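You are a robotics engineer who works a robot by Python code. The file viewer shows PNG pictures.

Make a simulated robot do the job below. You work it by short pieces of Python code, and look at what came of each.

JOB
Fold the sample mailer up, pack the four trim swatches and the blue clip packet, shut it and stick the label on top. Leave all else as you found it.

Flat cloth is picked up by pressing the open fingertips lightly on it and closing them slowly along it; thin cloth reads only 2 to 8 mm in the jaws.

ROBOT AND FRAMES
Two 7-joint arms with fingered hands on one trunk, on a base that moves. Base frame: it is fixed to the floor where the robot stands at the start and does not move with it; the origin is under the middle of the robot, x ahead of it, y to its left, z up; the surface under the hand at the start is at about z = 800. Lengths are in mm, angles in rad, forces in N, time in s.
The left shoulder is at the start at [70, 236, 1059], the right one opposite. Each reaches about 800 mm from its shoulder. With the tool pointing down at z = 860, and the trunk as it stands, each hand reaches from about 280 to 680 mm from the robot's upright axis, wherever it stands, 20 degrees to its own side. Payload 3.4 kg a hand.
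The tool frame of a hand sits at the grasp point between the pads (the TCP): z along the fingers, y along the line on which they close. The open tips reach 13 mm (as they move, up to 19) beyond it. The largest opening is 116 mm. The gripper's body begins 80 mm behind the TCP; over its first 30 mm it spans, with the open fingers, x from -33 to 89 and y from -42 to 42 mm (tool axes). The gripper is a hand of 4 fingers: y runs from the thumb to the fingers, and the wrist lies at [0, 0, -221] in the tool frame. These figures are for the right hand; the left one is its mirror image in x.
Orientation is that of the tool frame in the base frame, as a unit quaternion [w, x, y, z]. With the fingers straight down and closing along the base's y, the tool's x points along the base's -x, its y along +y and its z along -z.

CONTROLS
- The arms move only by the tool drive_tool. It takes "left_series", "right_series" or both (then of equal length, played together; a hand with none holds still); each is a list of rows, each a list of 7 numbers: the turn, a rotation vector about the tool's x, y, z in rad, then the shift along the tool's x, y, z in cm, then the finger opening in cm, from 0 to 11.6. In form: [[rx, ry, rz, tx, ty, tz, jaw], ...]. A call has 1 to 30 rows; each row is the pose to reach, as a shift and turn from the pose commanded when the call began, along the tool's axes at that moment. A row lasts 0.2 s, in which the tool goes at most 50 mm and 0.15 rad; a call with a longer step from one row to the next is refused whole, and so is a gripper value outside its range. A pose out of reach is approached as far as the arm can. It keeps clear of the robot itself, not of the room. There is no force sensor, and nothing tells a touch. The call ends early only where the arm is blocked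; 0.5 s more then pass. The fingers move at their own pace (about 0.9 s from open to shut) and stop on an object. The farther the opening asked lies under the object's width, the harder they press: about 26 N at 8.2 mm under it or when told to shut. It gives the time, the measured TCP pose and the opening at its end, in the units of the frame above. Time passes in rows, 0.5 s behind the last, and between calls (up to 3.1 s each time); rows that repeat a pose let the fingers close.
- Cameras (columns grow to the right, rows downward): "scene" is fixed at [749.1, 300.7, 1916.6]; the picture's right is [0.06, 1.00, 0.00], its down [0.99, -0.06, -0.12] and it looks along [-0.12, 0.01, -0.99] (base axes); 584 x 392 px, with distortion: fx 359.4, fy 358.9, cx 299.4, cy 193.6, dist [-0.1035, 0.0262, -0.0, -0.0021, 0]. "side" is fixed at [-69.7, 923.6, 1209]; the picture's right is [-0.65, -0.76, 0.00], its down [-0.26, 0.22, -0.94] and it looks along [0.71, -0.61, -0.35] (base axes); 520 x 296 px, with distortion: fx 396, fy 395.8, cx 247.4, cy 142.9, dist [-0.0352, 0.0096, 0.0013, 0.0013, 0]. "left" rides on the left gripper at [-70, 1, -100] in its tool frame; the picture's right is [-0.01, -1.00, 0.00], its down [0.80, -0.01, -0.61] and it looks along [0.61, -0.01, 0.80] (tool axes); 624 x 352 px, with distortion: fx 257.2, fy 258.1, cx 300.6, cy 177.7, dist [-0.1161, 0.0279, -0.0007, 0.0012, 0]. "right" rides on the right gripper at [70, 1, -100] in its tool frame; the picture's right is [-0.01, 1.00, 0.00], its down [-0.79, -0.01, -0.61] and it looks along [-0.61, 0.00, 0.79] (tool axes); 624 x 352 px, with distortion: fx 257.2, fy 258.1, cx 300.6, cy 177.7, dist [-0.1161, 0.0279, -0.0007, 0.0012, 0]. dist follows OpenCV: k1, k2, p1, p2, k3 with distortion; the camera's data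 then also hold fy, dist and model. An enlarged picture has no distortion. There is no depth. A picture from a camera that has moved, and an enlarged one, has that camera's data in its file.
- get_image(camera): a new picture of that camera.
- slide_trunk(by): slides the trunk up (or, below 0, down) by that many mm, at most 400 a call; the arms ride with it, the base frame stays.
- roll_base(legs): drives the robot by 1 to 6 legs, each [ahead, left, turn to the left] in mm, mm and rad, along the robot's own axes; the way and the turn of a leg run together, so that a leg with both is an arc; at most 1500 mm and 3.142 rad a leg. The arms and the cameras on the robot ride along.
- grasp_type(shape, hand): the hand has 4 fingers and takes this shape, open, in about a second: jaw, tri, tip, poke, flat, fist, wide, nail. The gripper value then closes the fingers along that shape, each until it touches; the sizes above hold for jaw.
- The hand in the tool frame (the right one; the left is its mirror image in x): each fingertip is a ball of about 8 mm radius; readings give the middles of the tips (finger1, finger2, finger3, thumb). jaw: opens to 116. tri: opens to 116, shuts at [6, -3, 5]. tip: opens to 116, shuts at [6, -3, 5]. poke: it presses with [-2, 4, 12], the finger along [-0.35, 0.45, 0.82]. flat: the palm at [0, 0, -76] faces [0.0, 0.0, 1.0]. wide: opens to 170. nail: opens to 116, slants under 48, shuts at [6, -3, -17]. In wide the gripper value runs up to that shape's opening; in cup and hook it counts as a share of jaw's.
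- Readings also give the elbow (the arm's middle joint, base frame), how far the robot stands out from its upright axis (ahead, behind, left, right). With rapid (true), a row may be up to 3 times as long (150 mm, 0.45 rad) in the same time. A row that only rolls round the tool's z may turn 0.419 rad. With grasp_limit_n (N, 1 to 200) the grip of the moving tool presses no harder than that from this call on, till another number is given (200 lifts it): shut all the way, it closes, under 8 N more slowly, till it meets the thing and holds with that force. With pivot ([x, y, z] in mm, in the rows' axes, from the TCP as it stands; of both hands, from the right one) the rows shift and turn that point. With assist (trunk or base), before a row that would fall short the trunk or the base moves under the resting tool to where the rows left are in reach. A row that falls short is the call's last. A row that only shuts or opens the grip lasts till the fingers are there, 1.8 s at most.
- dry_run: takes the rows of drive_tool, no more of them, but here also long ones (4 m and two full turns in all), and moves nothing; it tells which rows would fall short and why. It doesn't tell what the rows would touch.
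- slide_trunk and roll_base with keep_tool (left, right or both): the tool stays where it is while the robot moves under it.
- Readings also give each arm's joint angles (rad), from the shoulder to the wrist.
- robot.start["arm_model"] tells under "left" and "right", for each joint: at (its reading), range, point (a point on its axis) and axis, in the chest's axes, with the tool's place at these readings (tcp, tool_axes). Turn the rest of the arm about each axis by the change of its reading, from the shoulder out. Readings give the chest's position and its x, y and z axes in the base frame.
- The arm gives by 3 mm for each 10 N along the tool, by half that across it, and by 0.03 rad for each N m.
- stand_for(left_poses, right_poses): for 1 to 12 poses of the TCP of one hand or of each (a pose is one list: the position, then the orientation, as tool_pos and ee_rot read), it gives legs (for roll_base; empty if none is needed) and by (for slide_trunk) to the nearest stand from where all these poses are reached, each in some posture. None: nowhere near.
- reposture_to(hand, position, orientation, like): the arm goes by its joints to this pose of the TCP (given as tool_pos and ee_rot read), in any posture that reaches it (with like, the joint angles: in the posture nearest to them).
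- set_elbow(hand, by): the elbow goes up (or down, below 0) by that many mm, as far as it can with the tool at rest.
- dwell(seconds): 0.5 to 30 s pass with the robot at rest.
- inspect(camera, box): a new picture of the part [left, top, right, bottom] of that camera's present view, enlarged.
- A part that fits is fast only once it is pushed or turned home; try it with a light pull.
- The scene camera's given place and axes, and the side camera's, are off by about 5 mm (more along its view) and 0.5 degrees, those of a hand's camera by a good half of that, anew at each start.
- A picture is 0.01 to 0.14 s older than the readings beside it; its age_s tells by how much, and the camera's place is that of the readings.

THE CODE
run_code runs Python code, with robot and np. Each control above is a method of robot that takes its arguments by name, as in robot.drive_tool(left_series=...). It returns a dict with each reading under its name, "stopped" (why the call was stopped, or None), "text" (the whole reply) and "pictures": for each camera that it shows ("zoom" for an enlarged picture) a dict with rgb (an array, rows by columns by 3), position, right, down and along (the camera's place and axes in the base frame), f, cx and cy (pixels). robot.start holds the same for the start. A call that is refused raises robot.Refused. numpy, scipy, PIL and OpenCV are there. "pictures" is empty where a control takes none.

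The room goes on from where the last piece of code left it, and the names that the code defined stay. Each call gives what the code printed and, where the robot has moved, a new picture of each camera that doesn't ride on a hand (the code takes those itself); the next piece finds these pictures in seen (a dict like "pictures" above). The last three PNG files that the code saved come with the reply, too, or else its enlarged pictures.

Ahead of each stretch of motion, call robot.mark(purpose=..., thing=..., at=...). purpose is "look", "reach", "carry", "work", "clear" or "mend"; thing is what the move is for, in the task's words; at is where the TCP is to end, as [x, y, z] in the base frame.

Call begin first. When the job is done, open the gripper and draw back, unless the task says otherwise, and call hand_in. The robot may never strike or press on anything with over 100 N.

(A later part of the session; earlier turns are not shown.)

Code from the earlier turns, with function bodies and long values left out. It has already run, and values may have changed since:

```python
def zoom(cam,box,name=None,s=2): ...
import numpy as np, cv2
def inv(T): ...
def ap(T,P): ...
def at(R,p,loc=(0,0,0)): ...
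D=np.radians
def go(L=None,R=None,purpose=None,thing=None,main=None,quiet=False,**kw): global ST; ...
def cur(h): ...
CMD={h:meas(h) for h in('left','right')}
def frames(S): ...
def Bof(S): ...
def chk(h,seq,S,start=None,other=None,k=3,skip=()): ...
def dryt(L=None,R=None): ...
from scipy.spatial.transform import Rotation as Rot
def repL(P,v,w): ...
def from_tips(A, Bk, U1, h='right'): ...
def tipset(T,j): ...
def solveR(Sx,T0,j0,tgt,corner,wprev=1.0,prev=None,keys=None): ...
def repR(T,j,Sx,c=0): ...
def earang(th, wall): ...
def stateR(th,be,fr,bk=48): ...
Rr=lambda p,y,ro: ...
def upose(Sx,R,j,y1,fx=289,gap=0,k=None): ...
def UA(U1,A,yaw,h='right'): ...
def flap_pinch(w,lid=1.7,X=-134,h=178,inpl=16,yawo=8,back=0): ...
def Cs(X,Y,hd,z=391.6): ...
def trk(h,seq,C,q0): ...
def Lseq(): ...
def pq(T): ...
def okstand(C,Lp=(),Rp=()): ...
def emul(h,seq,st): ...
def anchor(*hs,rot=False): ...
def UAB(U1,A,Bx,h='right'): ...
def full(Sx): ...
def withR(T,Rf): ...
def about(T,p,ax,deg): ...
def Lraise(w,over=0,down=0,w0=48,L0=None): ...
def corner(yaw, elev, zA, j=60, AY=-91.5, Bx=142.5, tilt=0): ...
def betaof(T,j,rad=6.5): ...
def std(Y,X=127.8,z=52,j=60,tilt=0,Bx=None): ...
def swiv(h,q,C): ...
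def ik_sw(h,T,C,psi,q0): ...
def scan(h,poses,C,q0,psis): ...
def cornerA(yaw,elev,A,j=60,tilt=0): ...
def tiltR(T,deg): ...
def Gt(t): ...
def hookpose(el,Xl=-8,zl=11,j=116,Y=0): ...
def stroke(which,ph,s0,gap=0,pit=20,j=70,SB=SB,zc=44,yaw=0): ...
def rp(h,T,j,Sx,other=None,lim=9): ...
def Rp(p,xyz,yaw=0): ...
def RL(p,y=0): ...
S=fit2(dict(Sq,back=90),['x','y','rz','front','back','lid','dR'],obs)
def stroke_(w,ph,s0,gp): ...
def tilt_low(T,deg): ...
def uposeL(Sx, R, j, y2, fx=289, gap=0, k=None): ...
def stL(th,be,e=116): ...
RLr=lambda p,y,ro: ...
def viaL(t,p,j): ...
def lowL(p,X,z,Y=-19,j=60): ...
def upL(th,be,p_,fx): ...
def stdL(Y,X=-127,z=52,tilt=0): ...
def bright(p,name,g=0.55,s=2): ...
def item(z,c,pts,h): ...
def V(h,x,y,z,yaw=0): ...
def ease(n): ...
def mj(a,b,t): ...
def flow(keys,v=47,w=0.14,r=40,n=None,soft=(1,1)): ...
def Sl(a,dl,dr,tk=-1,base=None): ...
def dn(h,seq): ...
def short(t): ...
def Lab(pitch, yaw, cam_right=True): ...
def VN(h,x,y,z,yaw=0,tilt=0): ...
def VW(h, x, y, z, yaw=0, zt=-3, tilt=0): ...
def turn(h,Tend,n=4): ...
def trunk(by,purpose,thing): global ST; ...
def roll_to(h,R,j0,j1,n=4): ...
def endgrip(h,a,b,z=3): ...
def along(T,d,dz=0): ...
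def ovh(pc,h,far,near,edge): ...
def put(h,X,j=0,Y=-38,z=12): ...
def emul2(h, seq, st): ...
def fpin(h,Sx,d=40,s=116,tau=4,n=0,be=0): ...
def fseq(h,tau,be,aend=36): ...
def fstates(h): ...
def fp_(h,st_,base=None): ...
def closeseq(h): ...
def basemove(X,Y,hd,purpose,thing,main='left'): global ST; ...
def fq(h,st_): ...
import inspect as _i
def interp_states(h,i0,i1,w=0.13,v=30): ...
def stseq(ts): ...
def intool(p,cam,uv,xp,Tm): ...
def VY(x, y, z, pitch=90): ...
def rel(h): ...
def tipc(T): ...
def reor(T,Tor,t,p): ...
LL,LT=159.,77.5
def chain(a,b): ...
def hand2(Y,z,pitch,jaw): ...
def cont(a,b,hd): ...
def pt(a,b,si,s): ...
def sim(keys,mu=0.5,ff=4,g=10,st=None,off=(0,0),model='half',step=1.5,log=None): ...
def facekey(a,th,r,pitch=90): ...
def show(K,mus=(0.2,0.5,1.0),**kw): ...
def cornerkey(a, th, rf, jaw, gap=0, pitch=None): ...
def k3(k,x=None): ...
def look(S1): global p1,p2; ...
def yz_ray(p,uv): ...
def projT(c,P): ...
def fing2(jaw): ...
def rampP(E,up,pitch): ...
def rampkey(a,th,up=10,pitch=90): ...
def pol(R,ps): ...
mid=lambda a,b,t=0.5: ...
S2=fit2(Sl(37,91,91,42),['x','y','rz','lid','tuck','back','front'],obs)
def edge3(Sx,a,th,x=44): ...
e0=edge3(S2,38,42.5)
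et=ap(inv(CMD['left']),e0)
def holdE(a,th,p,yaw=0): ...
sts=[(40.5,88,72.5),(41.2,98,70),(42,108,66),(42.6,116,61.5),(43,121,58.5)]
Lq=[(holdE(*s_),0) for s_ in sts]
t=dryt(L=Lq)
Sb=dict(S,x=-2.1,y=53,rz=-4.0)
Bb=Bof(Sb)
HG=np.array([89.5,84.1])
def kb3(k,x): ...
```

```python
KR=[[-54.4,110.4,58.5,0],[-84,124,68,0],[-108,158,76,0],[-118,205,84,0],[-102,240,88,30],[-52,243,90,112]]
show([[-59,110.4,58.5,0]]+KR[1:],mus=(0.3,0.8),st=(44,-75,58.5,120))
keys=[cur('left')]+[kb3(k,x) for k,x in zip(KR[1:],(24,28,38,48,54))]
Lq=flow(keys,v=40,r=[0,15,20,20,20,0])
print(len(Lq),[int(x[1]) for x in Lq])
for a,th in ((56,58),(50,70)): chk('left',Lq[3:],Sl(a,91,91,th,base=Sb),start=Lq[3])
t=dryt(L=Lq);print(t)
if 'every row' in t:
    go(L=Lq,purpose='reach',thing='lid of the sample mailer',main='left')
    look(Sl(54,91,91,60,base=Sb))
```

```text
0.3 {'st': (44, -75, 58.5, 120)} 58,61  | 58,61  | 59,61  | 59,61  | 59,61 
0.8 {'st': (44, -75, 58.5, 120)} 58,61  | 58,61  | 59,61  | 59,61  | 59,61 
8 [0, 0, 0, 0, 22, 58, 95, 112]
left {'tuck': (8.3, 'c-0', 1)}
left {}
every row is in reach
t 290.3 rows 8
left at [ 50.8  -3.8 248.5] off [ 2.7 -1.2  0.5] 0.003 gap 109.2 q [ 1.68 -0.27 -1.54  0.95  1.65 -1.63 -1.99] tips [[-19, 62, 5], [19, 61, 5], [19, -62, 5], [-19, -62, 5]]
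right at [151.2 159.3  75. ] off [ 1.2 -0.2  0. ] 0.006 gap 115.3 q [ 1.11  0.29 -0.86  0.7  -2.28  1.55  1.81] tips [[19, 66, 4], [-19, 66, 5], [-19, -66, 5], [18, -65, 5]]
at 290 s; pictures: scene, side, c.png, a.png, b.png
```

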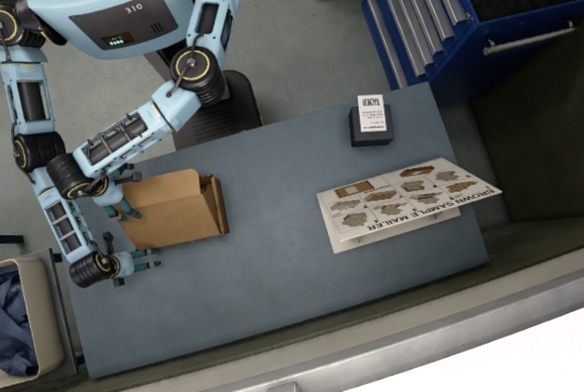

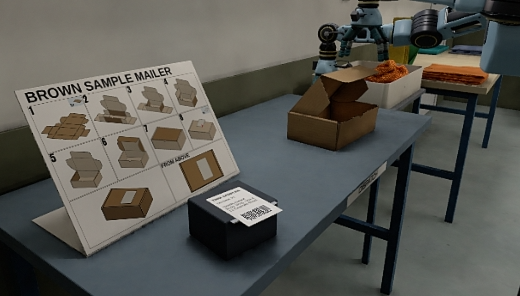

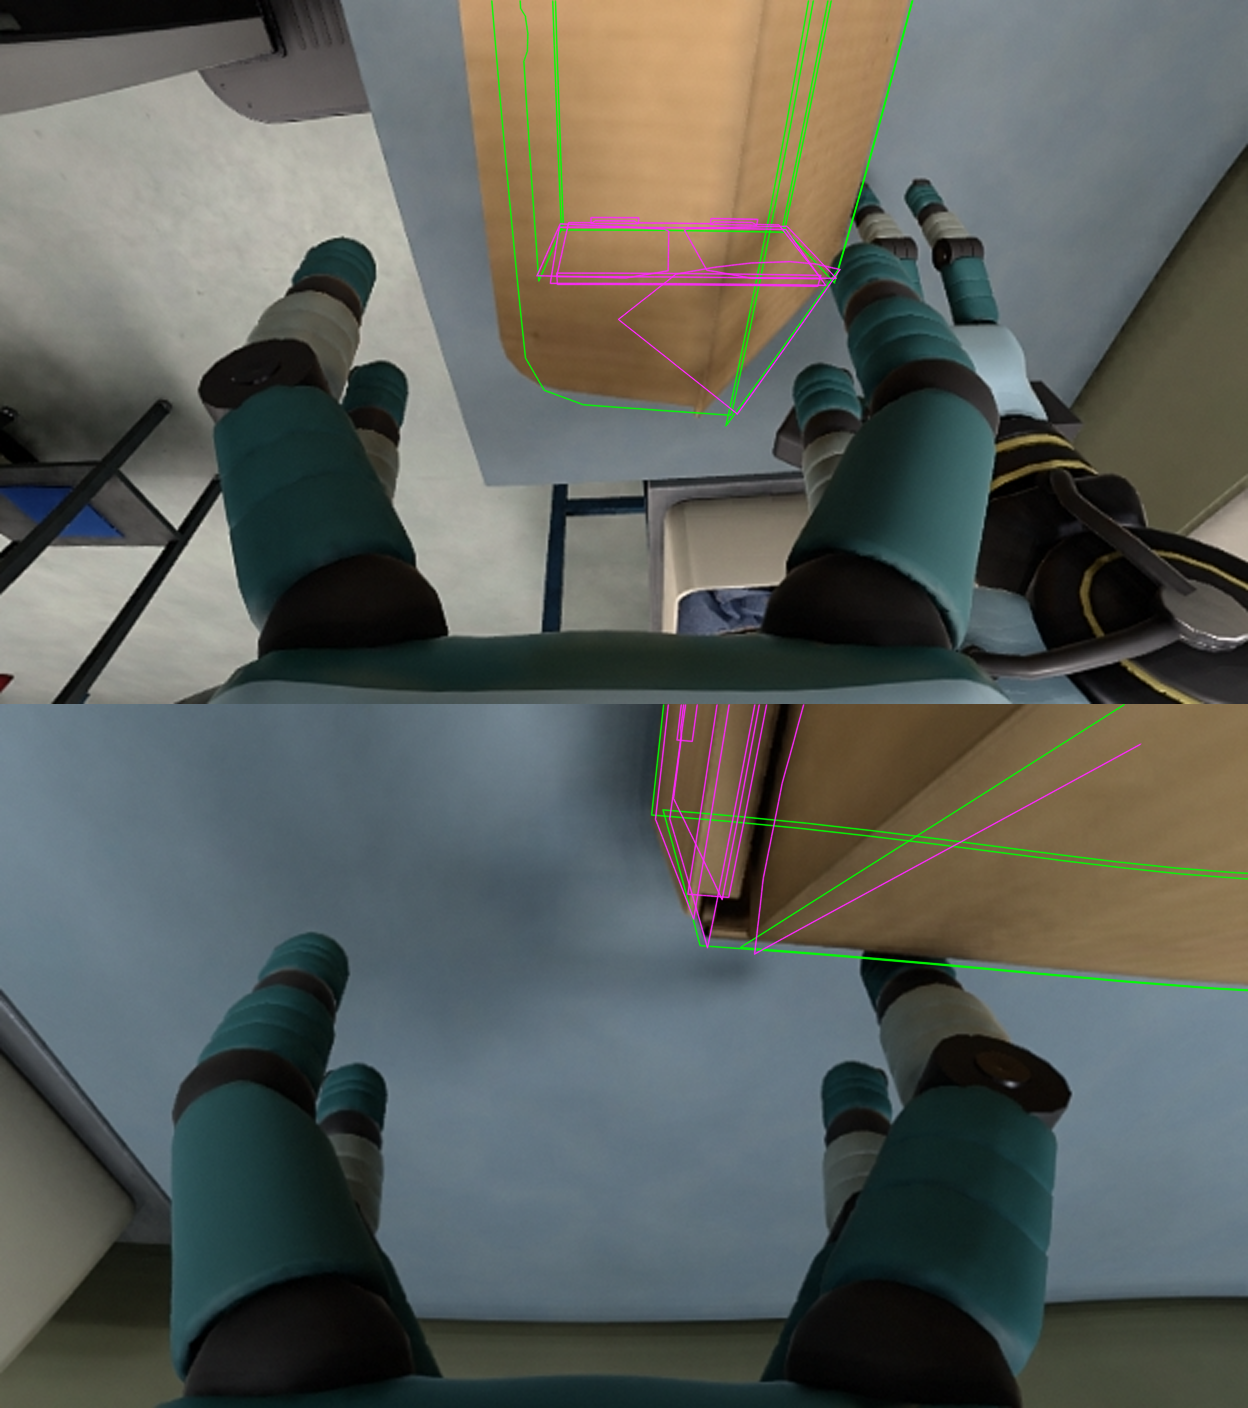

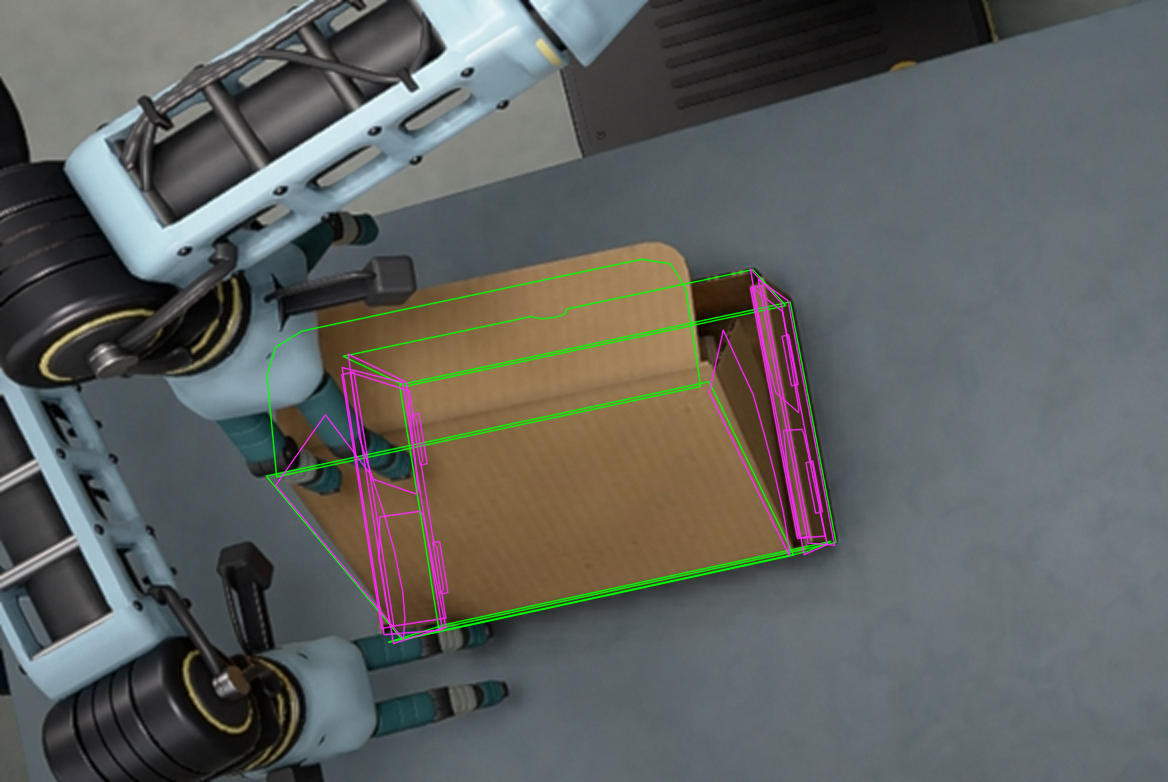

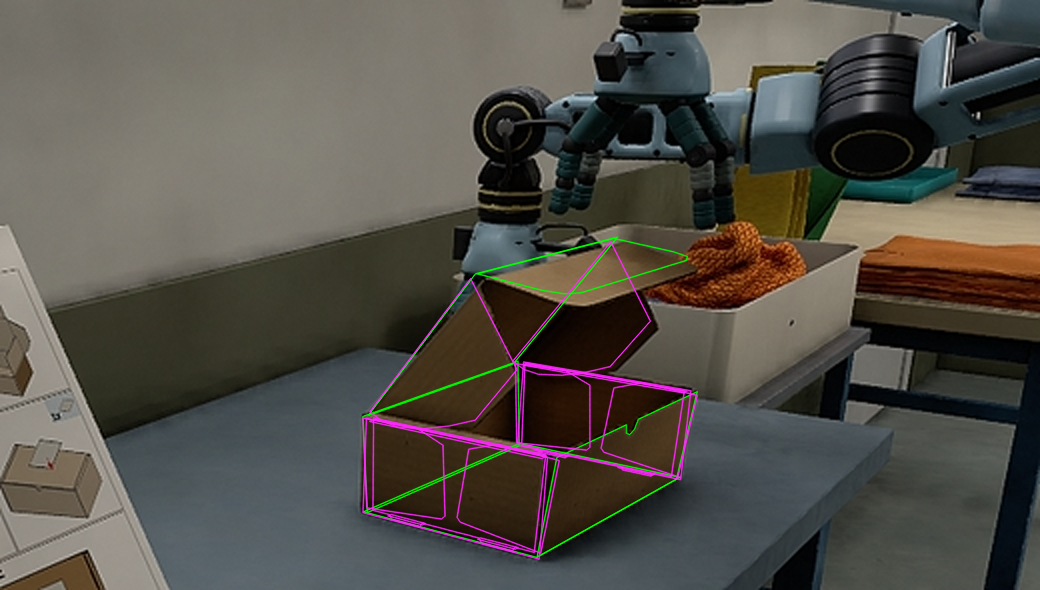

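```python
src=_i.getsource(sim).replace("model='half',step=1.5,log=None","model='half',step=1.5,kt=1,kc=2").replace("0.5*(x[0]-x[1]-r2)**2","0.5*kt*(x[0]-x[1]-r2)**2")
exec(src)
def hookkey(a,th,upF,jaw,gap=0):
    C,E=chain(a,a-th);f=fing2(jaw);u=f[25,:2]-f[0,:2];u/=np.linalg.norm(u);nv=np.array([u[1],-u[0]]);nv*=-np.sign(nv[0])
    e=f[0,:2]+u*upF+nv*(9.5+1.3*upF/50)   # edge in tool (y,z)
    ul=(C-HG)/LL;nl=np.array([ul[1],-ul[0]])
    def place(p):
        zz=np.array([np.cos(D(p)),-np.sin(D(p))]);yy=np.array([-np.sin(D(p)),-np.cos(D(p))]);o=E-e[0]*yy-e[1]*zz
        return o+5*zz,((o-f[0,0]*yy+f[0,1]*zz)-C)@nl-9.5-gap
    from scipy.optimize import brentq
    p=brentq(lambda p:place(p)[1],40,125);c=place(p)[0];return [c[0],c[1],p,jaw]
k0=hookkey(50,60,14,112,2);k0[0]-=6
KB=[[-52,243,90,112],[k0[0]-3,k0[1]+30,90,112],k0,hookkey(44,66,14,112,1),hookkey(39,76,13,112,1),hookkey(35.5,88,10,108,1),hookkey(33,100,2,102,1),cornerkey(28,104,58,92),cornerkey(22,103,43,86),cornerkey(16,100,30,82)]
print(np.round(KB))
for kt in (1,2): show(KB,mus=(0.25,1.0),st=(50,-10,58.5,120),ff=8,kt=kt)
for off in [(4,0),(-4,0),(0,4),(0,-4)]: show(KB,mus=(0.3,0.9),off=off,st=(50,-10,58.5,120),ff=8,kt=1.5)
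print('A')
KA=[cornerkey(52,56,62,100,pitch=90),cornerkey(47,68,62,100,pitch=90),cornerkey(43,80,61,96,pitch=88),cornerkey(38,92,58,92,2),cornerkey(33,102,55,90),cornerkey(28,104,50,88),cornerkey(22,103,42,86),cornerkey(16,100,30,82)]
print(np.round(KA))
for kt in (1,2): show(KA,mus=(0.25,0.5,1.0),st=(50,-10,58.5,120),ff=8,kt=kt)
```

```text
[[-52. 243.  90. 112.]
 [-46. 209.  90. 112.]
 [-43. 179.  92. 112.]
 [-43. 159.  85. 112.]
 [-42. 139.  77. 112.]
 [-36. 124.  71. 108.]
 [-27. 116.  71. 102.]
 [-21. 115.  79.  92.]
 [-24. 111.  80.  86.]
 [-27. 106.  81.  82.]]
0.25 {'st': (50, -10, 58.5, 120), 'ff': 8, 'kt': 1} 53,61  | 49,60 lB114/0:0.16 | 45,65 lB106/0:0.34+tF76/8:0.17 | 40,75 lB98/0:0.28+tF76/8:0.24 | 36,87 lB89/0:0.81+tF76/7:0.56 | 34,99 lB79/0:1.05+tF76/3:0.72 | 28,104 lB70/0:0.6+tF58/0:0.74 | 23,103 lB72/0:0.87+tF44/0:0.96 | 17,99 lB74/0:1.04+tF31/0:1.26
1.0 {'st': (50, -10, 58.5, 120), 'ff': 8, 'kt': 1} 53,61  | 49,60 lB114/0:0.16 | 45,65 lB106/0:0.38+tF76/8:0.19 | 40,75 lB98/0:0.15+tF76/8:0.19 | 36,87 lB89/0:2.11+tF76/7:1.09 | 35,98 lB79/0:8.15+tF76/5:2.98 | 29,104 lB70/0:1.63+tF59/0:0.71 | 23,103 lB72/0:2.29+tF44/0:0.93 | 17,99 lB74/0:2.88+tF32/0:1.21
0.25 {'st': (50, -10, 58.5, 120), 'ff': 8, 'kt': 2} 53,60  | 49,60 lB114/0:0.16 | 45,65 lB106/0:0.38+tF76/8:0.27 | 40,75 lB98/0:0.33+tF76/8:0.5 | 36,87 lB89/0:1.57+tF76/7:1.24 | 34,99 lB79/0:2.03+tF76/3:1.56 | 28,104 lB70/0:0.74+tF58/0:1.46 | 23,102 lB72/0:1.16+tF44/0:1.9 | 17,99 lB74/0:1.48+tF31/0:2.45
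1.0 {'st': (50, -10, 58.5, 120), 'ff': 8, 'kt': 2} 53,60  | 49,60 lB114/0:0.16 | 45,65 lB106/0:0.43+tF76/8:0.31 | 40,75 lB98/0:0.27+tF76/8:0.5 | 37,87 lB89/0:2.35+tF76/7:1.58 | 36,97 lB79/0:11.74+tF76/6:4.91 | 29,104 lB70/0:2.31+tF59/0:1.42 | 23,102 lB72/0:3.92+tF45/0:1.81 | 17,99 lB74/0:4.93+tF33/0:2.31
0.3 {'off': (4, 0), 'st': (50, -10, 58.5, 120), 'ff': 8, 'kt': 1.5} 53,60  | 50,60 lB112/0:0.15 | 46,69 lB103/0:0.2+tF76/9:0.22 | 41,78 lB95/0:0.19+tF76/9:0.39 | 38,90 lB86/0:0.96+tF76/8:0.85 | 36,101 lB76/0:1.74+tF76/5:1.18 | 30,108 lB67/0:0.97+tF62/0:1.13 | 24,108 lB68/0:1.47+tF46/0:1.51 | 18,106 lB70/0:2.11+tF33/0:2.07
0.9 {'off': (4, 0), 'st': (50, -10, 58.5, 120), 'ff': 8, 'kt': 1.5} 53,60  | 50,60 lB112/0:0.15 | 46,69 lB103/0:0.25+tF76/9:0.27 | 41,78 tF76/9:0.3 | 38,90 lB86/0:0.87+tF76/8:0.81 | 37,100 lB76/0:7.7+tF76/7:2.97 | 30,108 lB67/0:2.12+tF62/0:1.1 | 24,108 lB68/0:3.27+tF47/0:1.45 | 18,106 lB70/0:4.4+tF34/0:1.97
0.3 {'off': (-4, 0), 'st': (50, -10, 58.5, 120), 'ff': 8, 'kt': 1.5} 53,60  | 47,60 lB117/0:0.17 | 43,61 lB109/0:0.24+tF76/9:0.03 | 38,72 lB100/0:0.42+tF76/7:0.36 | 35,84 lB92/0:1.25+tF76/6:0.9 | 33,96 lB82/0:1.87+tF76/1:1.19 | 27,99 lB74/0:0.6+tF56/0:1.04 | 21,97 lB75/0:0.84+tF42/0:1.31 | 16,91 lB77/0:0.88+tF30/0:1.52
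0.9 {'off': (-4, 0), 'st': (50, -10, 58.5, 120), 'ff': 8, 'kt': 1.5} 53,60  | 47,60 lB117/0:0.17 | 43,61 lB109/0:0.21+tF76/8:0.04 | 38,72 lB100/0:0.97+tF76/8:0.64 | 35,83 lB92/0:4.35+tF76/7:2.2 | 34,95 lB82/0:8.28+tF76/4:3.46 | 27,99 lB74/0:1.74+tF57/0:1.0 | 22,97 lB75/0:2.37+tF43/0:1.27 | 16,92 lB78/0:2.68+tF31/0:1.5
0.3 {'off': (0, 4), 'st': (50, -10, 58.5, 120), 'ff': 8, 'kt': 1.5} 53,60  | 50,60 lB117/0:0.15 | 46,62 lB109/0:0.25+tF76/11:0.1 | 41,73 lB100/0:0.53+tF76/10:0.45 | 38,85 lB92/0:1.32+tF76/9:0.97 | 36,98 lB82/0:1.61+tF76/5:1.16 | 31,104 lB73/0:0.69+tF62/0:1.04 | 25,102 lB74/0:0.98+tF48/0:1.31 | 19,99 lB76/0:1.2+tF35/0:1.62
0.9 {'off': (0, 4), 'st': (50, -10, 58.5, 120), 'ff': 8, 'kt': 1.5} 53,60  | 50,60 lB117/0:0.15 | 46,62 lB109/0:0.29+tF76/11:0.11 | 41,73 lB100/0:0.91+tF76/10:0.67 | 39,85 lB92/0:3.24+tF76/9:1.9 | 38,95 lB82/0:10.0+tF76/8:4.41 | 31,104 lB73/0:1.68+tF63/0:1.0 | 26,102 lB74/0:2.5+tF49/0:1.27 | 20,99 lB76/0:3.07+tF36/0:1.56
0.3 {'off': (0, -4), 'st': (50, -10, 58.5, 120), 'ff': 8, 'kt': 1.5} 53,60  | 47,60 lB111/0:0.17 | 43,68 lB103/0:0.33+tF76/6:0.27 | 38,77 lB95/0:0.24+tF76/6:0.39 | 34,88 lB86/0:1.31+tF76/5:0.98 | 32,100 lB76/0:1.72+tF76/1:1.1 | 26,104 lB68/0:0.94+tF54/0:1.19 | 20,103 lB70/0:1.39+tF39/0:1.61 | 14,99 lB72/0:1.8+tF26/0:2.18
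0.9 {'off': (0, -4), 'st': (50, -10, 58.5, 120), 'ff': 8, 'kt': 1.5} 53,60  | 47,60 lB111/0:0.18 | 43,68 lB103/0:0.33+tF76/6:0.28 | 38,77 tF76/6:0.27 | 34,88 lB86/0:1.79+tF76/5:1.13 | 32,99 lB76/0:6.22+tF76/3:2.28 | 26,104 lB68/0:2.27+tF55/0:1.14 | 20,103 lB70/0:3.25+tF40/0:1.53 | 14,99 lB72/0:4.26+tF28/0:2.07
A
[[-13. 215.  90. 100.]
 [-22. 187.  90. 100.]
 [-25. 165.  88.  96.]
 [-24. 143.  88.  92.]
 [-20. 127.  85.  90.]
 [-21. 119.  83.  88.]
 [-24. 112.  81.  86.]
 [-27. 106.  81.  82.]]
0.25 {'st': (50, -10, 58.5, 120), 'ff': 8, 'kt': 1} 48,70 tF65/0:0.15 | 44,81 tF62/0:0.31 | 39,92 tF59/0:0.53 | 33,102 lB73/0:0.56+tF55/0:0.73 | 28,104 lB71/0:0.74+tF50/0:0.86 | 23,103 lB71/0:0.9+tF43/0:0.99 | 17,99 lB74/0:1.05+tF31/0:1.25
0.5 {'st': (50, -10, 58.5, 120), 'ff': 8, 'kt': 1} 48,70 tF64/0:0.13 | 43,80 tF62/0:0.33 | 39,92 tF59/0:0.55 | 33,102 lB73/0:0.9+tF55/0:0.75 | 29,104 lB71/0:1.19+tF51/0:0.83 | 23,103 lB71/0:1.43+tF43/0:0.98 | 17,99 lB74/0:1.66+tF31/0:1.23
1.0 {'st': (50, -10, 58.5, 120), 'ff': 8, 'kt': 1} 48,69 tF63/0:0.13 | 43,80 tF61/0:0.32 | 38,92 tF58/0:0.54 | 33,102 lB73/0:0.7+tF55/0:0.76 | 29,104 lB71/0:1.98+tF51/0:0.83 | 23,103 lB71/0:2.42+tF43/0:0.96 | 17,99 lB74/0:2.86+tF32/0:1.21
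0.25 {'st': (50, -10, 58.5, 120), 'ff': 8, 'kt': 2} 47,67 tF61/0:0.22 | 38,70 tF47/0:0.43 | 25,69 tF22/0:0.81 | 12,60 lF159/0:0.39+tF0/0:0.39 | 7,45 lF159/0:0.95+tF0/0:0.95+tW31/41:0.98 | 4,30 lF159/0:1.55+tF1/0:1.88+tW25/41:2.47 | 3,22 lF159/0:0.42+tF4/0:4.58+tW23/41:4.02
0.5 {'st': (50, -10, 58.5, 120), 'ff': 8, 'kt': 2} 47,68 tF62/0:0.25 | 42,78 tF59/0:0.61 | 37,91 tF55/0:1.08 | 32,101 tF53/0:1.54 | 29,103 lB71/0:1.86+tF51/0:1.68 | 23,102 lB71/0:2.25+tF43/0:1.91 | 17,99 lB74/0:2.69+tF32/0:2.39
1.0 {'st': (50, -10, 58.5, 120), 'ff': 8, 'kt': 2} 47,68 tF62/0:0.23 | 42,79 tF59/0:0.63 | 38,91 tF56/0:1.08 | 33,101 tF53/0:1.54 | 29,104 lB71/0:3.49+tF52/0:1.64 | 23,102 lB71/0:4.2+tF45/0:1.87 | 17,99 lB74/0:4.96+tF33/0:2.31
at 290 s; pictures: none, as the robot has not moved
```

```python
J=88
KA=[[-52,243,90,112],[-34,230,90,92],[-27,212,90,J],cornerkey(47,66,63,J,pitch=90),cornerkey(43,80,61,J,pitch=88),cornerkey(38.5,92,58,J,2),cornerkey(33,102,55,J),cornerkey(28,104,50,J),cornerkey(22,103,42,J),cornerkey(16.5,100,31,J)]
print(np.round(KA))
show(KA,mus=(0.3,0.8),st=(50,-10,58.5,120),ff=8,kt=1.4)
XB=54
Lq=[kb3(k,XB) for k in [KA[1],KA[2],mid(KA[2],KA[3]),KA[3],mid(KA[3],KA[4],0.7),mid(KA[4],KA[5],0.45),KA[5]]]
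t=dryt(L=Lq+[kb3(k,XB) for k in KA[6:]]);print(t)
if 'every row' in t:
    go(L=Lq,purpose='work',thing='tuck flap of the sample mailer',main='left',grasp_limit_n=30)
    look(Sl(38.5,91,91,92,base=Sb))
```

```text
[[-52. 243.  90. 112.]
 [-34. 230.  90.  92.]
 [-27. 212.  90.  88.]
 [-30. 189.  90.  88.]
 [-29. 165.  88.  88.]
 [-25. 145.  86.  88.]
 [-21. 128.  84.  88.]
 [-21. 119.  83.  88.]
 [-22. 111.  82.  88.]
 [-24. 106.  83.  88.]]
0.3 {'st': (50, -10, 58.5, 120), 'ff': 8, 'kt': 1.4} 52,60  | 53,60  | 50,71 tF70/0:0.22 | 44,81 tF63/0:0.46 | 39,92 tF60/0:0.75 | 33,102 lB76/0:0.7+tF55/0:1.03 | 29,104 lB71/0:0.99+tF51/0:1.2 | 23,102 lB69/0:1.23+tF43/0:1.38 | 17,99 lB68/0:1.43+tF32/0:1.68
0.8 {'st': (50, -10, 58.5, 120), 'ff': 8, 'kt': 1.4} 52,60  | 53,60  | 50,71 tF70/0:0.21 | 45,83 tF67/0:0.46 | 40,93 lB90/0:0.85+tF62/0:0.72 | 34,102 lB76/0:1.69+tF56/0:1.01 | 29,104 lB71/0:2.15+tF51/0:1.17 | 23,103 lB69/0:2.62+tF44/0:1.35 | 18,99 lB68/0:3.07+tF33/0:1.63
every row is in reach
t 292.4 rows 7
left at [ 50.6  24.2 151.9] off [0.6 0.4 1.5] 0.008 gap 89.9 q [ 1.51 -0.32 -1.68  0.84  1.52 -1.43 -2.05] tips [[-19, 57, 3], [19, 57, 4], [18, -53, 5], [-18, -52, 5]]
right at [151.5 158.9  75.5] off [ 1.5 -0.6  0.5] 0.005 gap 115.4 q [ 1.11  0.29 -0.84  0.68 -2.29  1.55  1.8 ] tips [[19, 66, 4], [-19, 66, 5], [-19, -66, 5], [18, -65, 5]]
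at 293 s; pictures: scene, side, c.png, a.png, b.png
```

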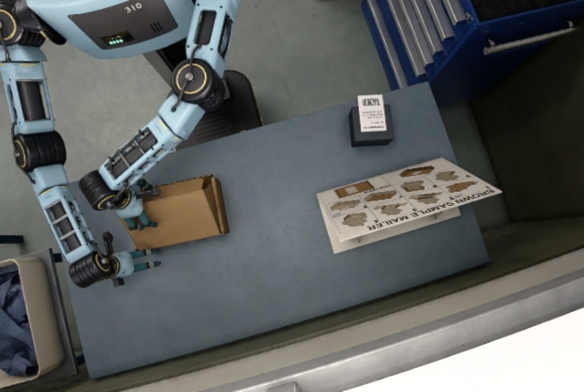

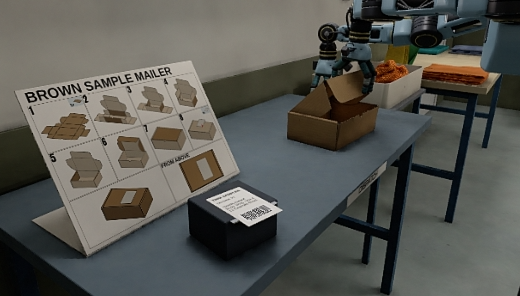

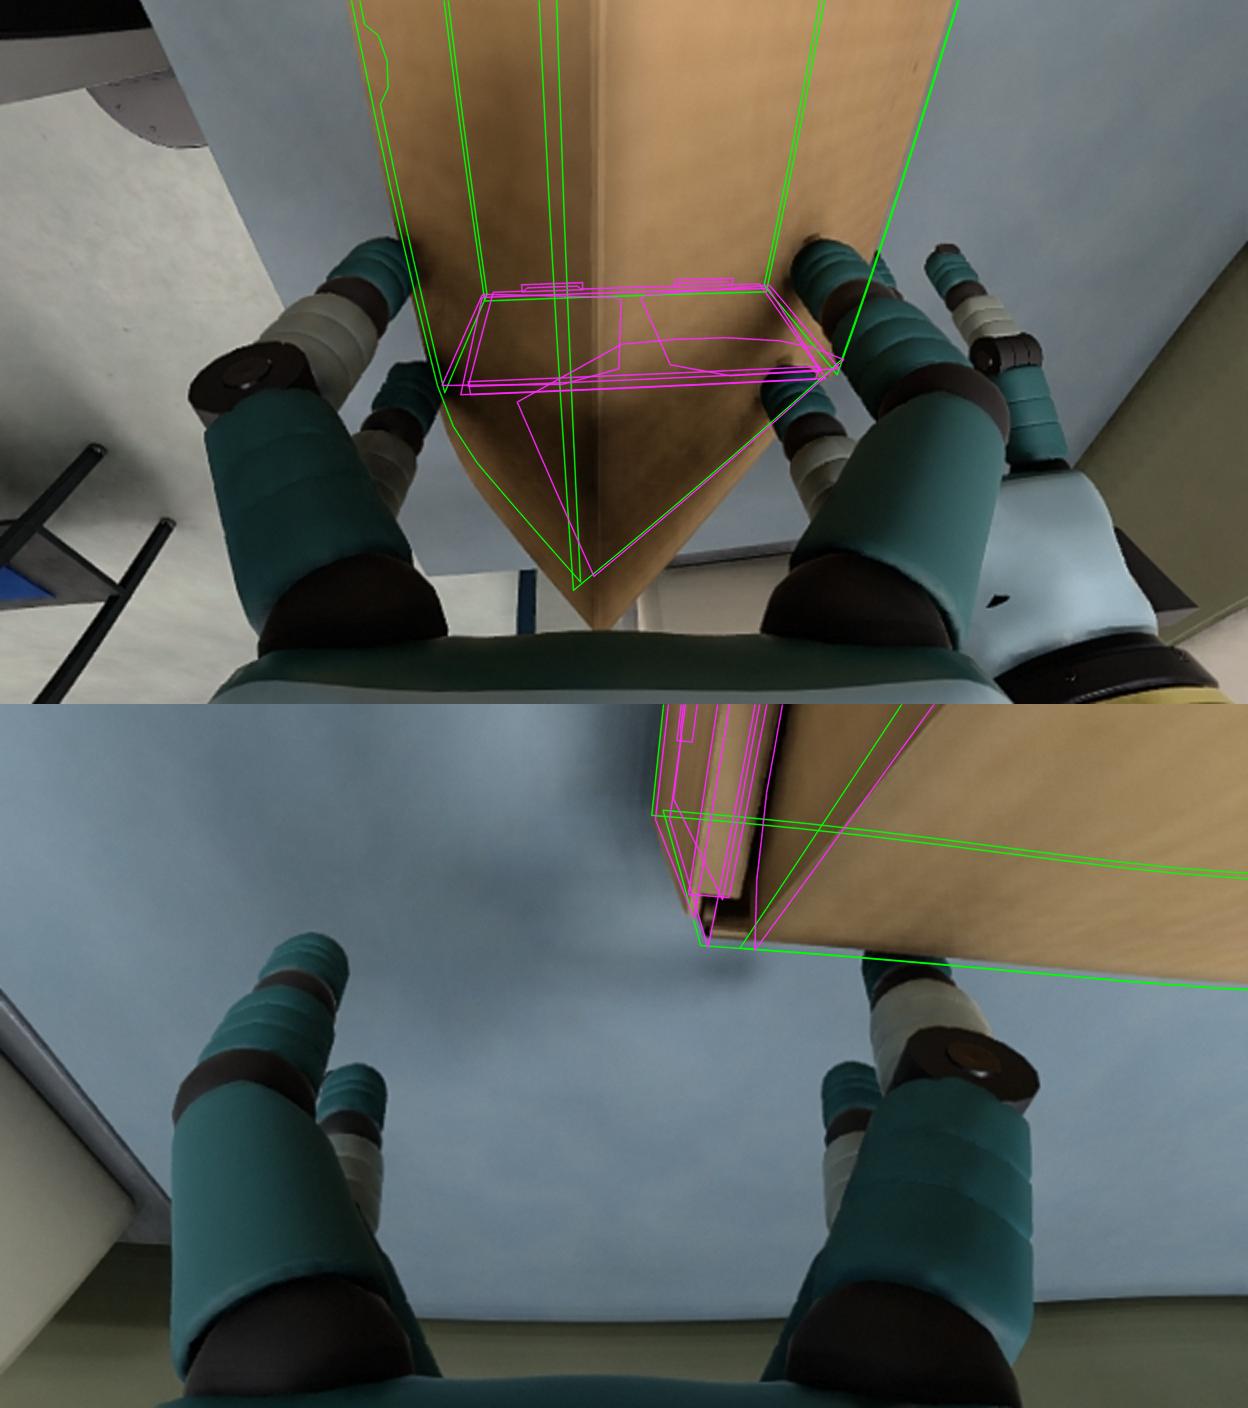

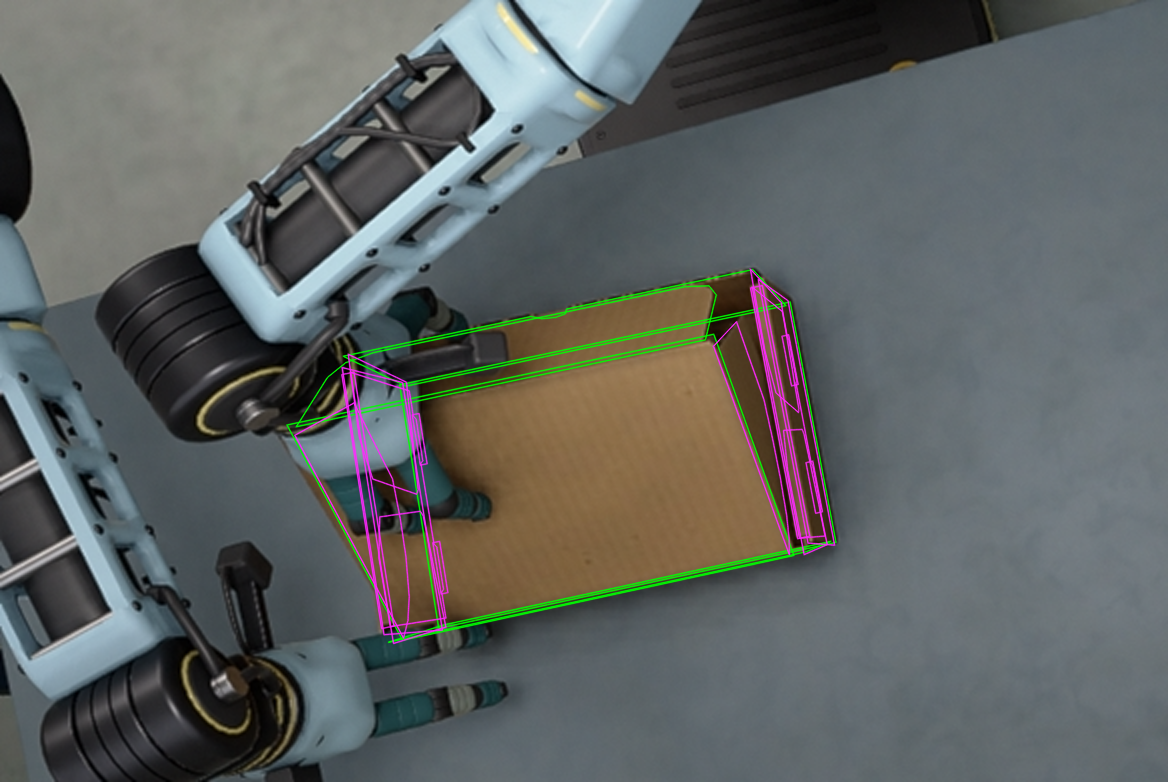

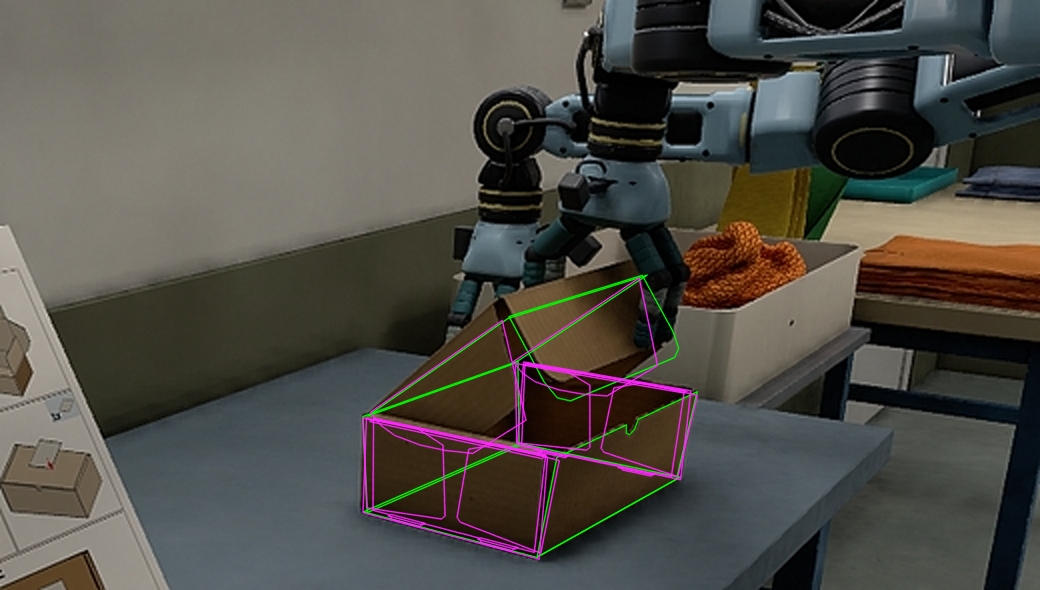

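```python
KC=[[-22.5,138,85,J],[-20,128,84,J],[-18.5,119,83,J],[-19,112,83,J],[-20.5,107.5,85,J]]
Lq=[kb3(k,XB) for k in KC]
t=dryt(L=Lq);print(t)
if 'every row' in t:
    go(L=Lq,purpose='work',thing='tuck flap of the sample mailer',main='left')
    look(Sl(21,91,91,96,base=Sb))
```

```text
every row is in reach
t 294.5 rows 5
left at [ 50.2  28.4 116.3] off [-0.1  0.1  3.8] 0.025 gap 87.9 q [ 1.44 -0.33 -1.73  0.82  1.45 -1.35 -2.03] tips [[-19, 53, 4], [19, 53, 4], [18, -53, 5], [-18, -52, 5]]
right at [150.7 160.8  77.3] off [0.7 1.3 2.3] 0.005 gap 115.4 q [ 1.11  0.28 -0.84  0.68 -2.29  1.55  1.8 ] tips [[19, 66, 4], [-19, 66, 5], [-19, -66, 5], [18, -65, 5]]
at 295 s; pictures: scene, side, c.png, a.png, b.png
```

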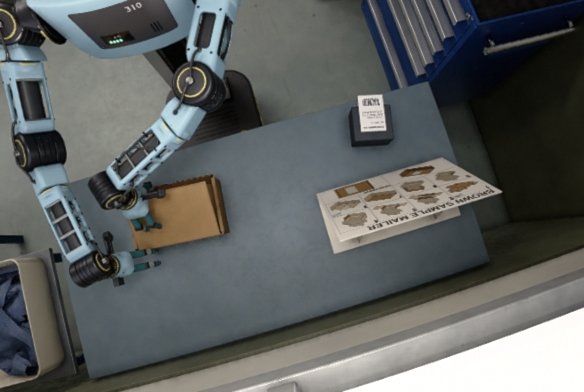

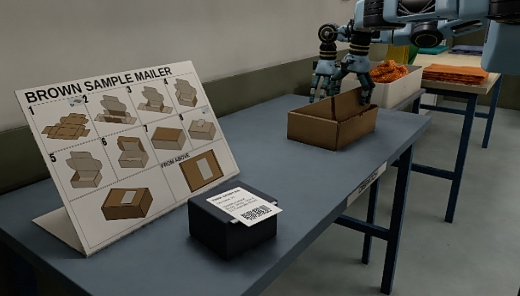

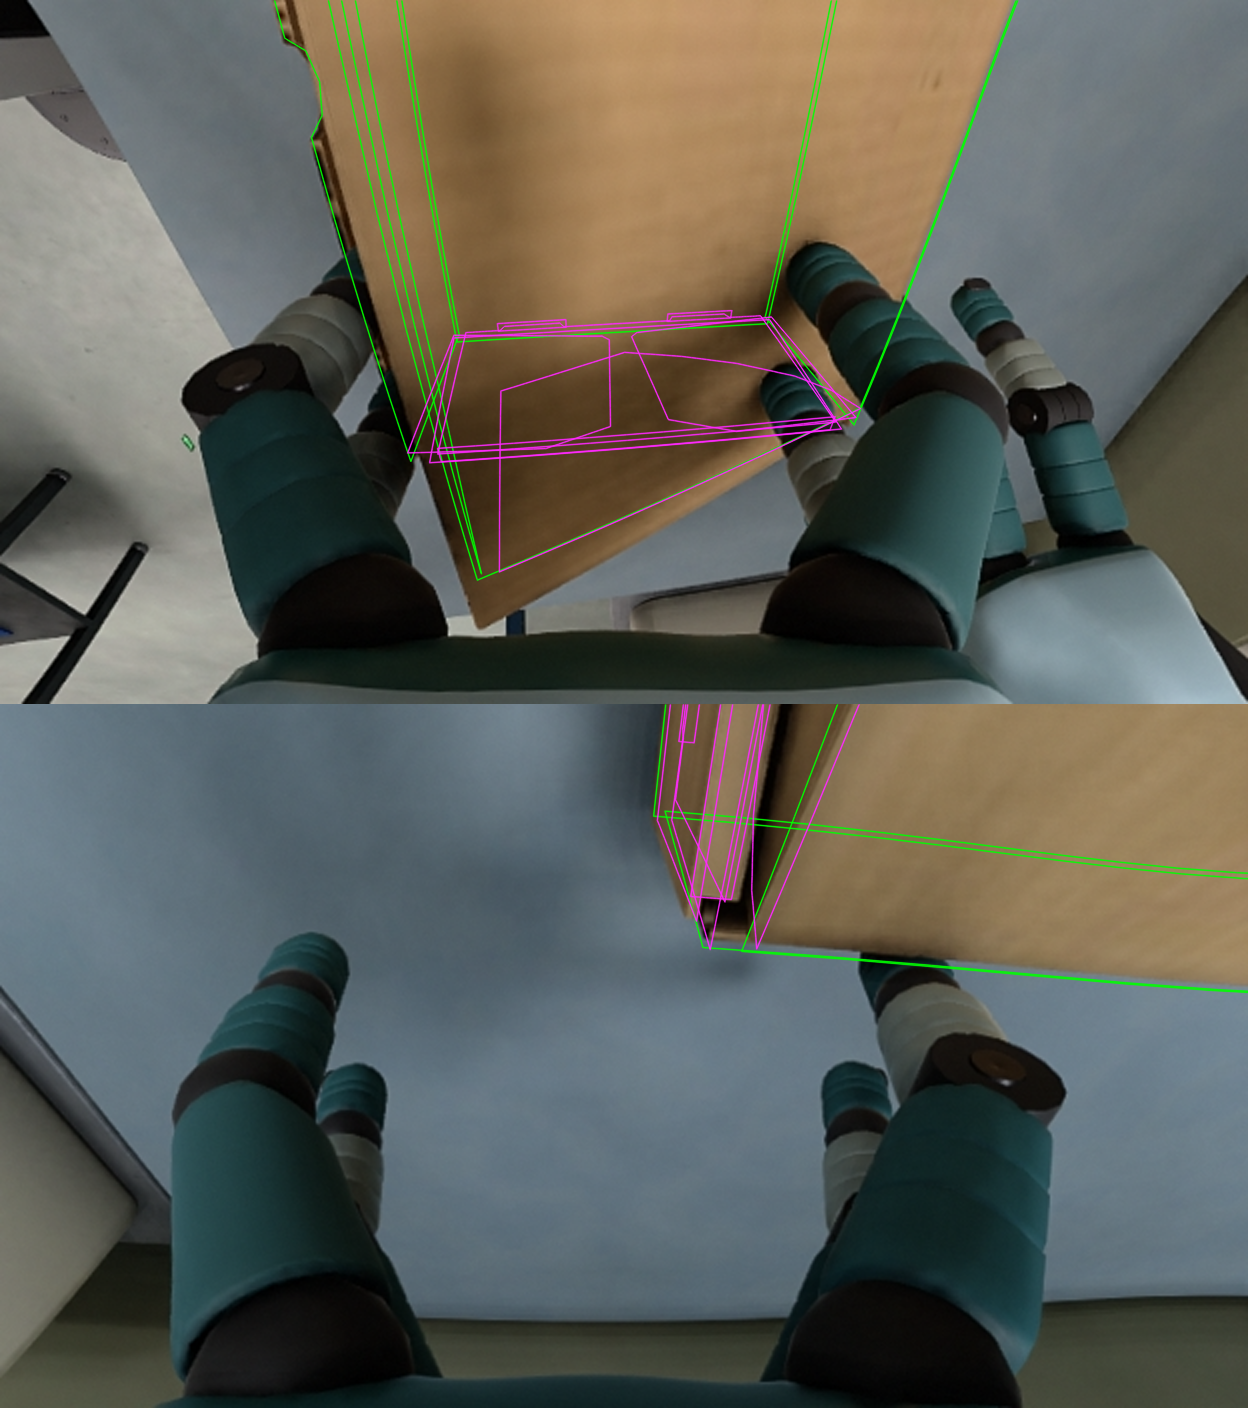

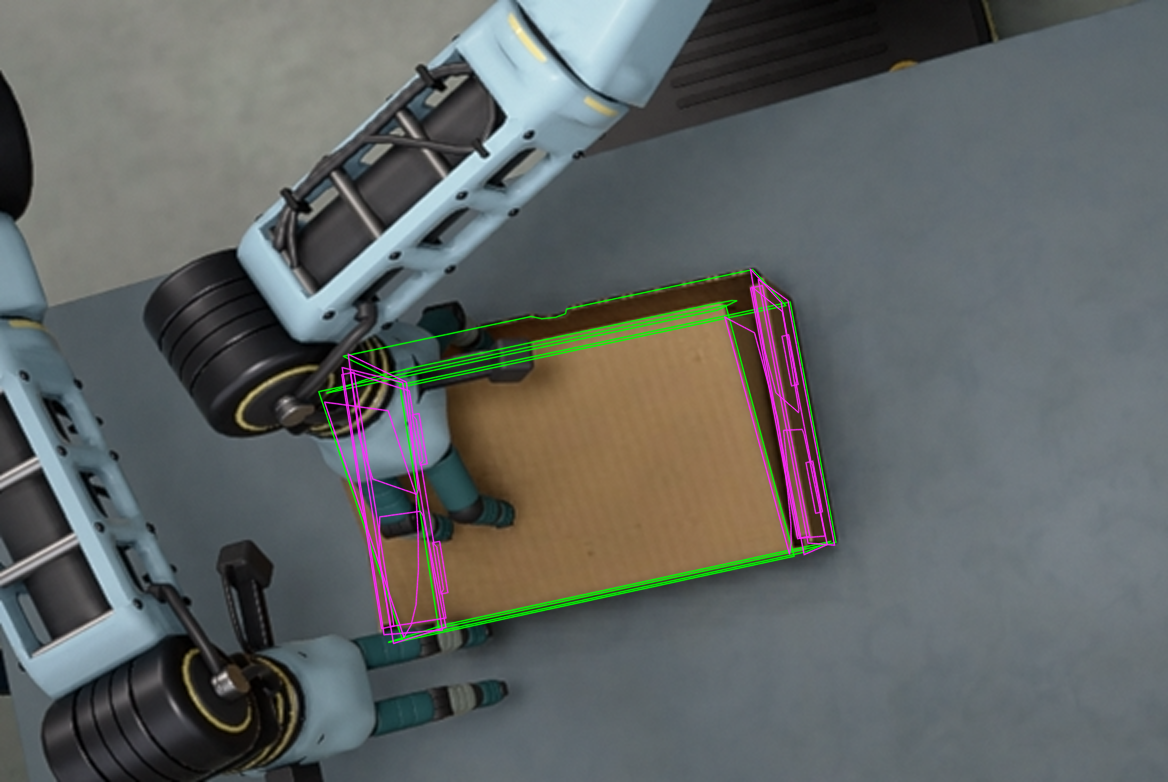

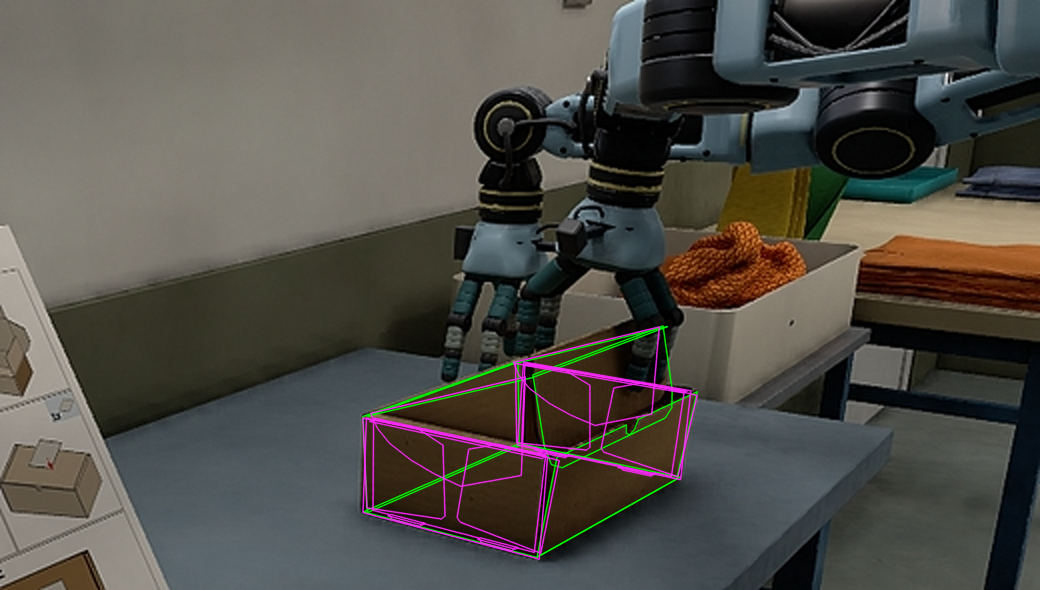

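```python
z2=zoom('side',[280,70,380,160],'b.png',2);bright(z2,'b.png',0.5)
z1=zoom('scene',[140,160,245,245],'a.png',2);bright(z1,'a.png',0.55)
```

```text
at 295 s; pictures: b.png, a.png
```

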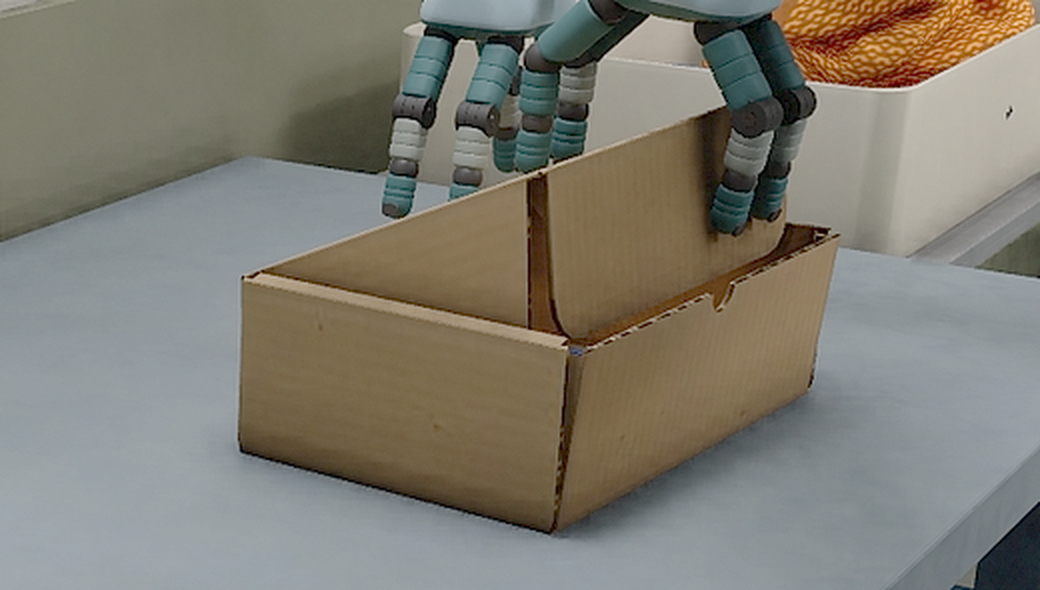

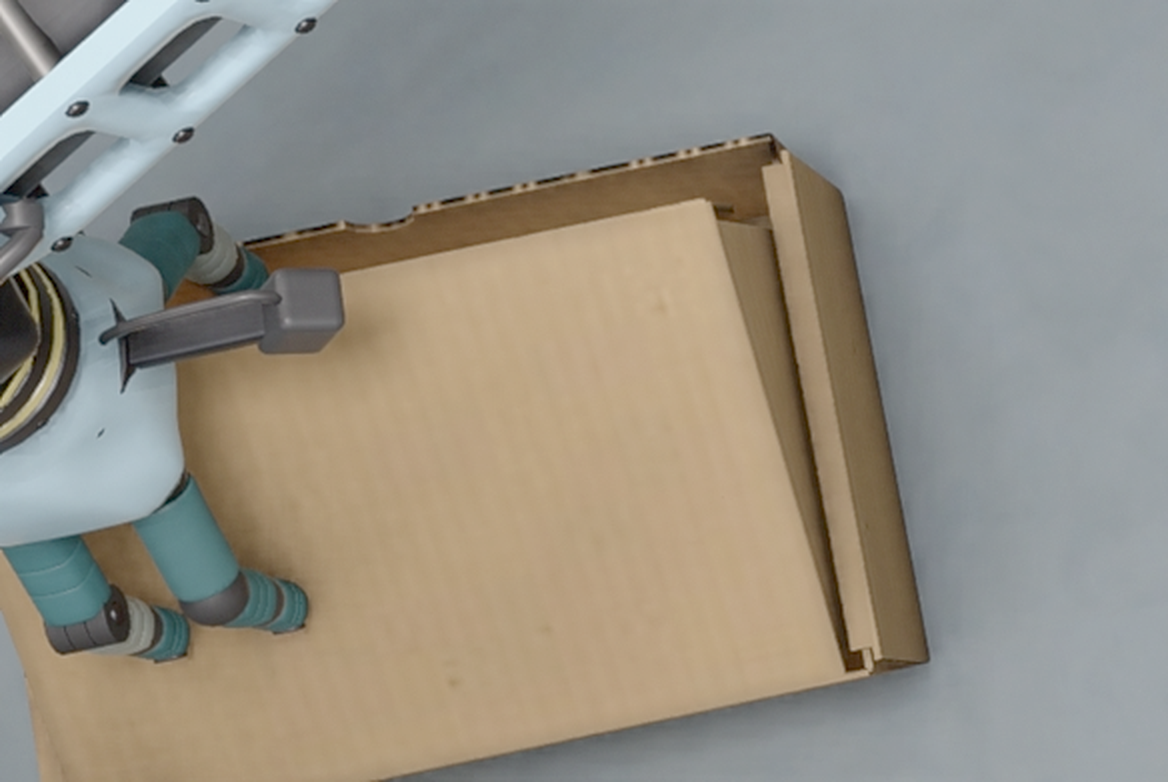

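```python
KC=[[-21.8,104,87.5,J],[-29.5,102.5,89,102],[-37,100.5,90,116],[-38.5,96,90,116],[-39.7,91.5,90,116],[-40.3,88,90,116],[-40.5,86.5,90,116]]
Lq=[kb3(k,XB) for k in KC]
t=dryt(L=Lq);print(t)
if 'every row' in t:
    go(L=Lq,purpose='work',thing='lid of the sample mailer',main='left')
    look(Sl(0,91,91,84,base=Sb))
    z2=zoom('side',[280,70,380,160],'b.png',2);bright(z2,'b.png',0.5)
```

```text
every row is in reach
t 296.5 rows 7
left at [48.9 11.1 93.2] off [-0.1  2.2  1.7] 0.02 gap 114.5 q [ 1.38 -0.35 -1.71  0.76  1.47 -1.38 -2.08] tips [[-20, 66, 4], [19, 66, 4], [18, -67, 4], [-18, -66, 4]]
right at [150.6 161.1  77.3] off [0.6 1.6 2.3] 0.007 gap 115.8 q [ 1.11  0.29 -0.84  0.69 -2.29  1.55  1.8 ] tips [[18, 66, 6], [-19, 66, 5], [-19, -66, 5], [18, -65, 5]]
at 297 s; pictures: scene, side, c.png, a.png, b.png
```

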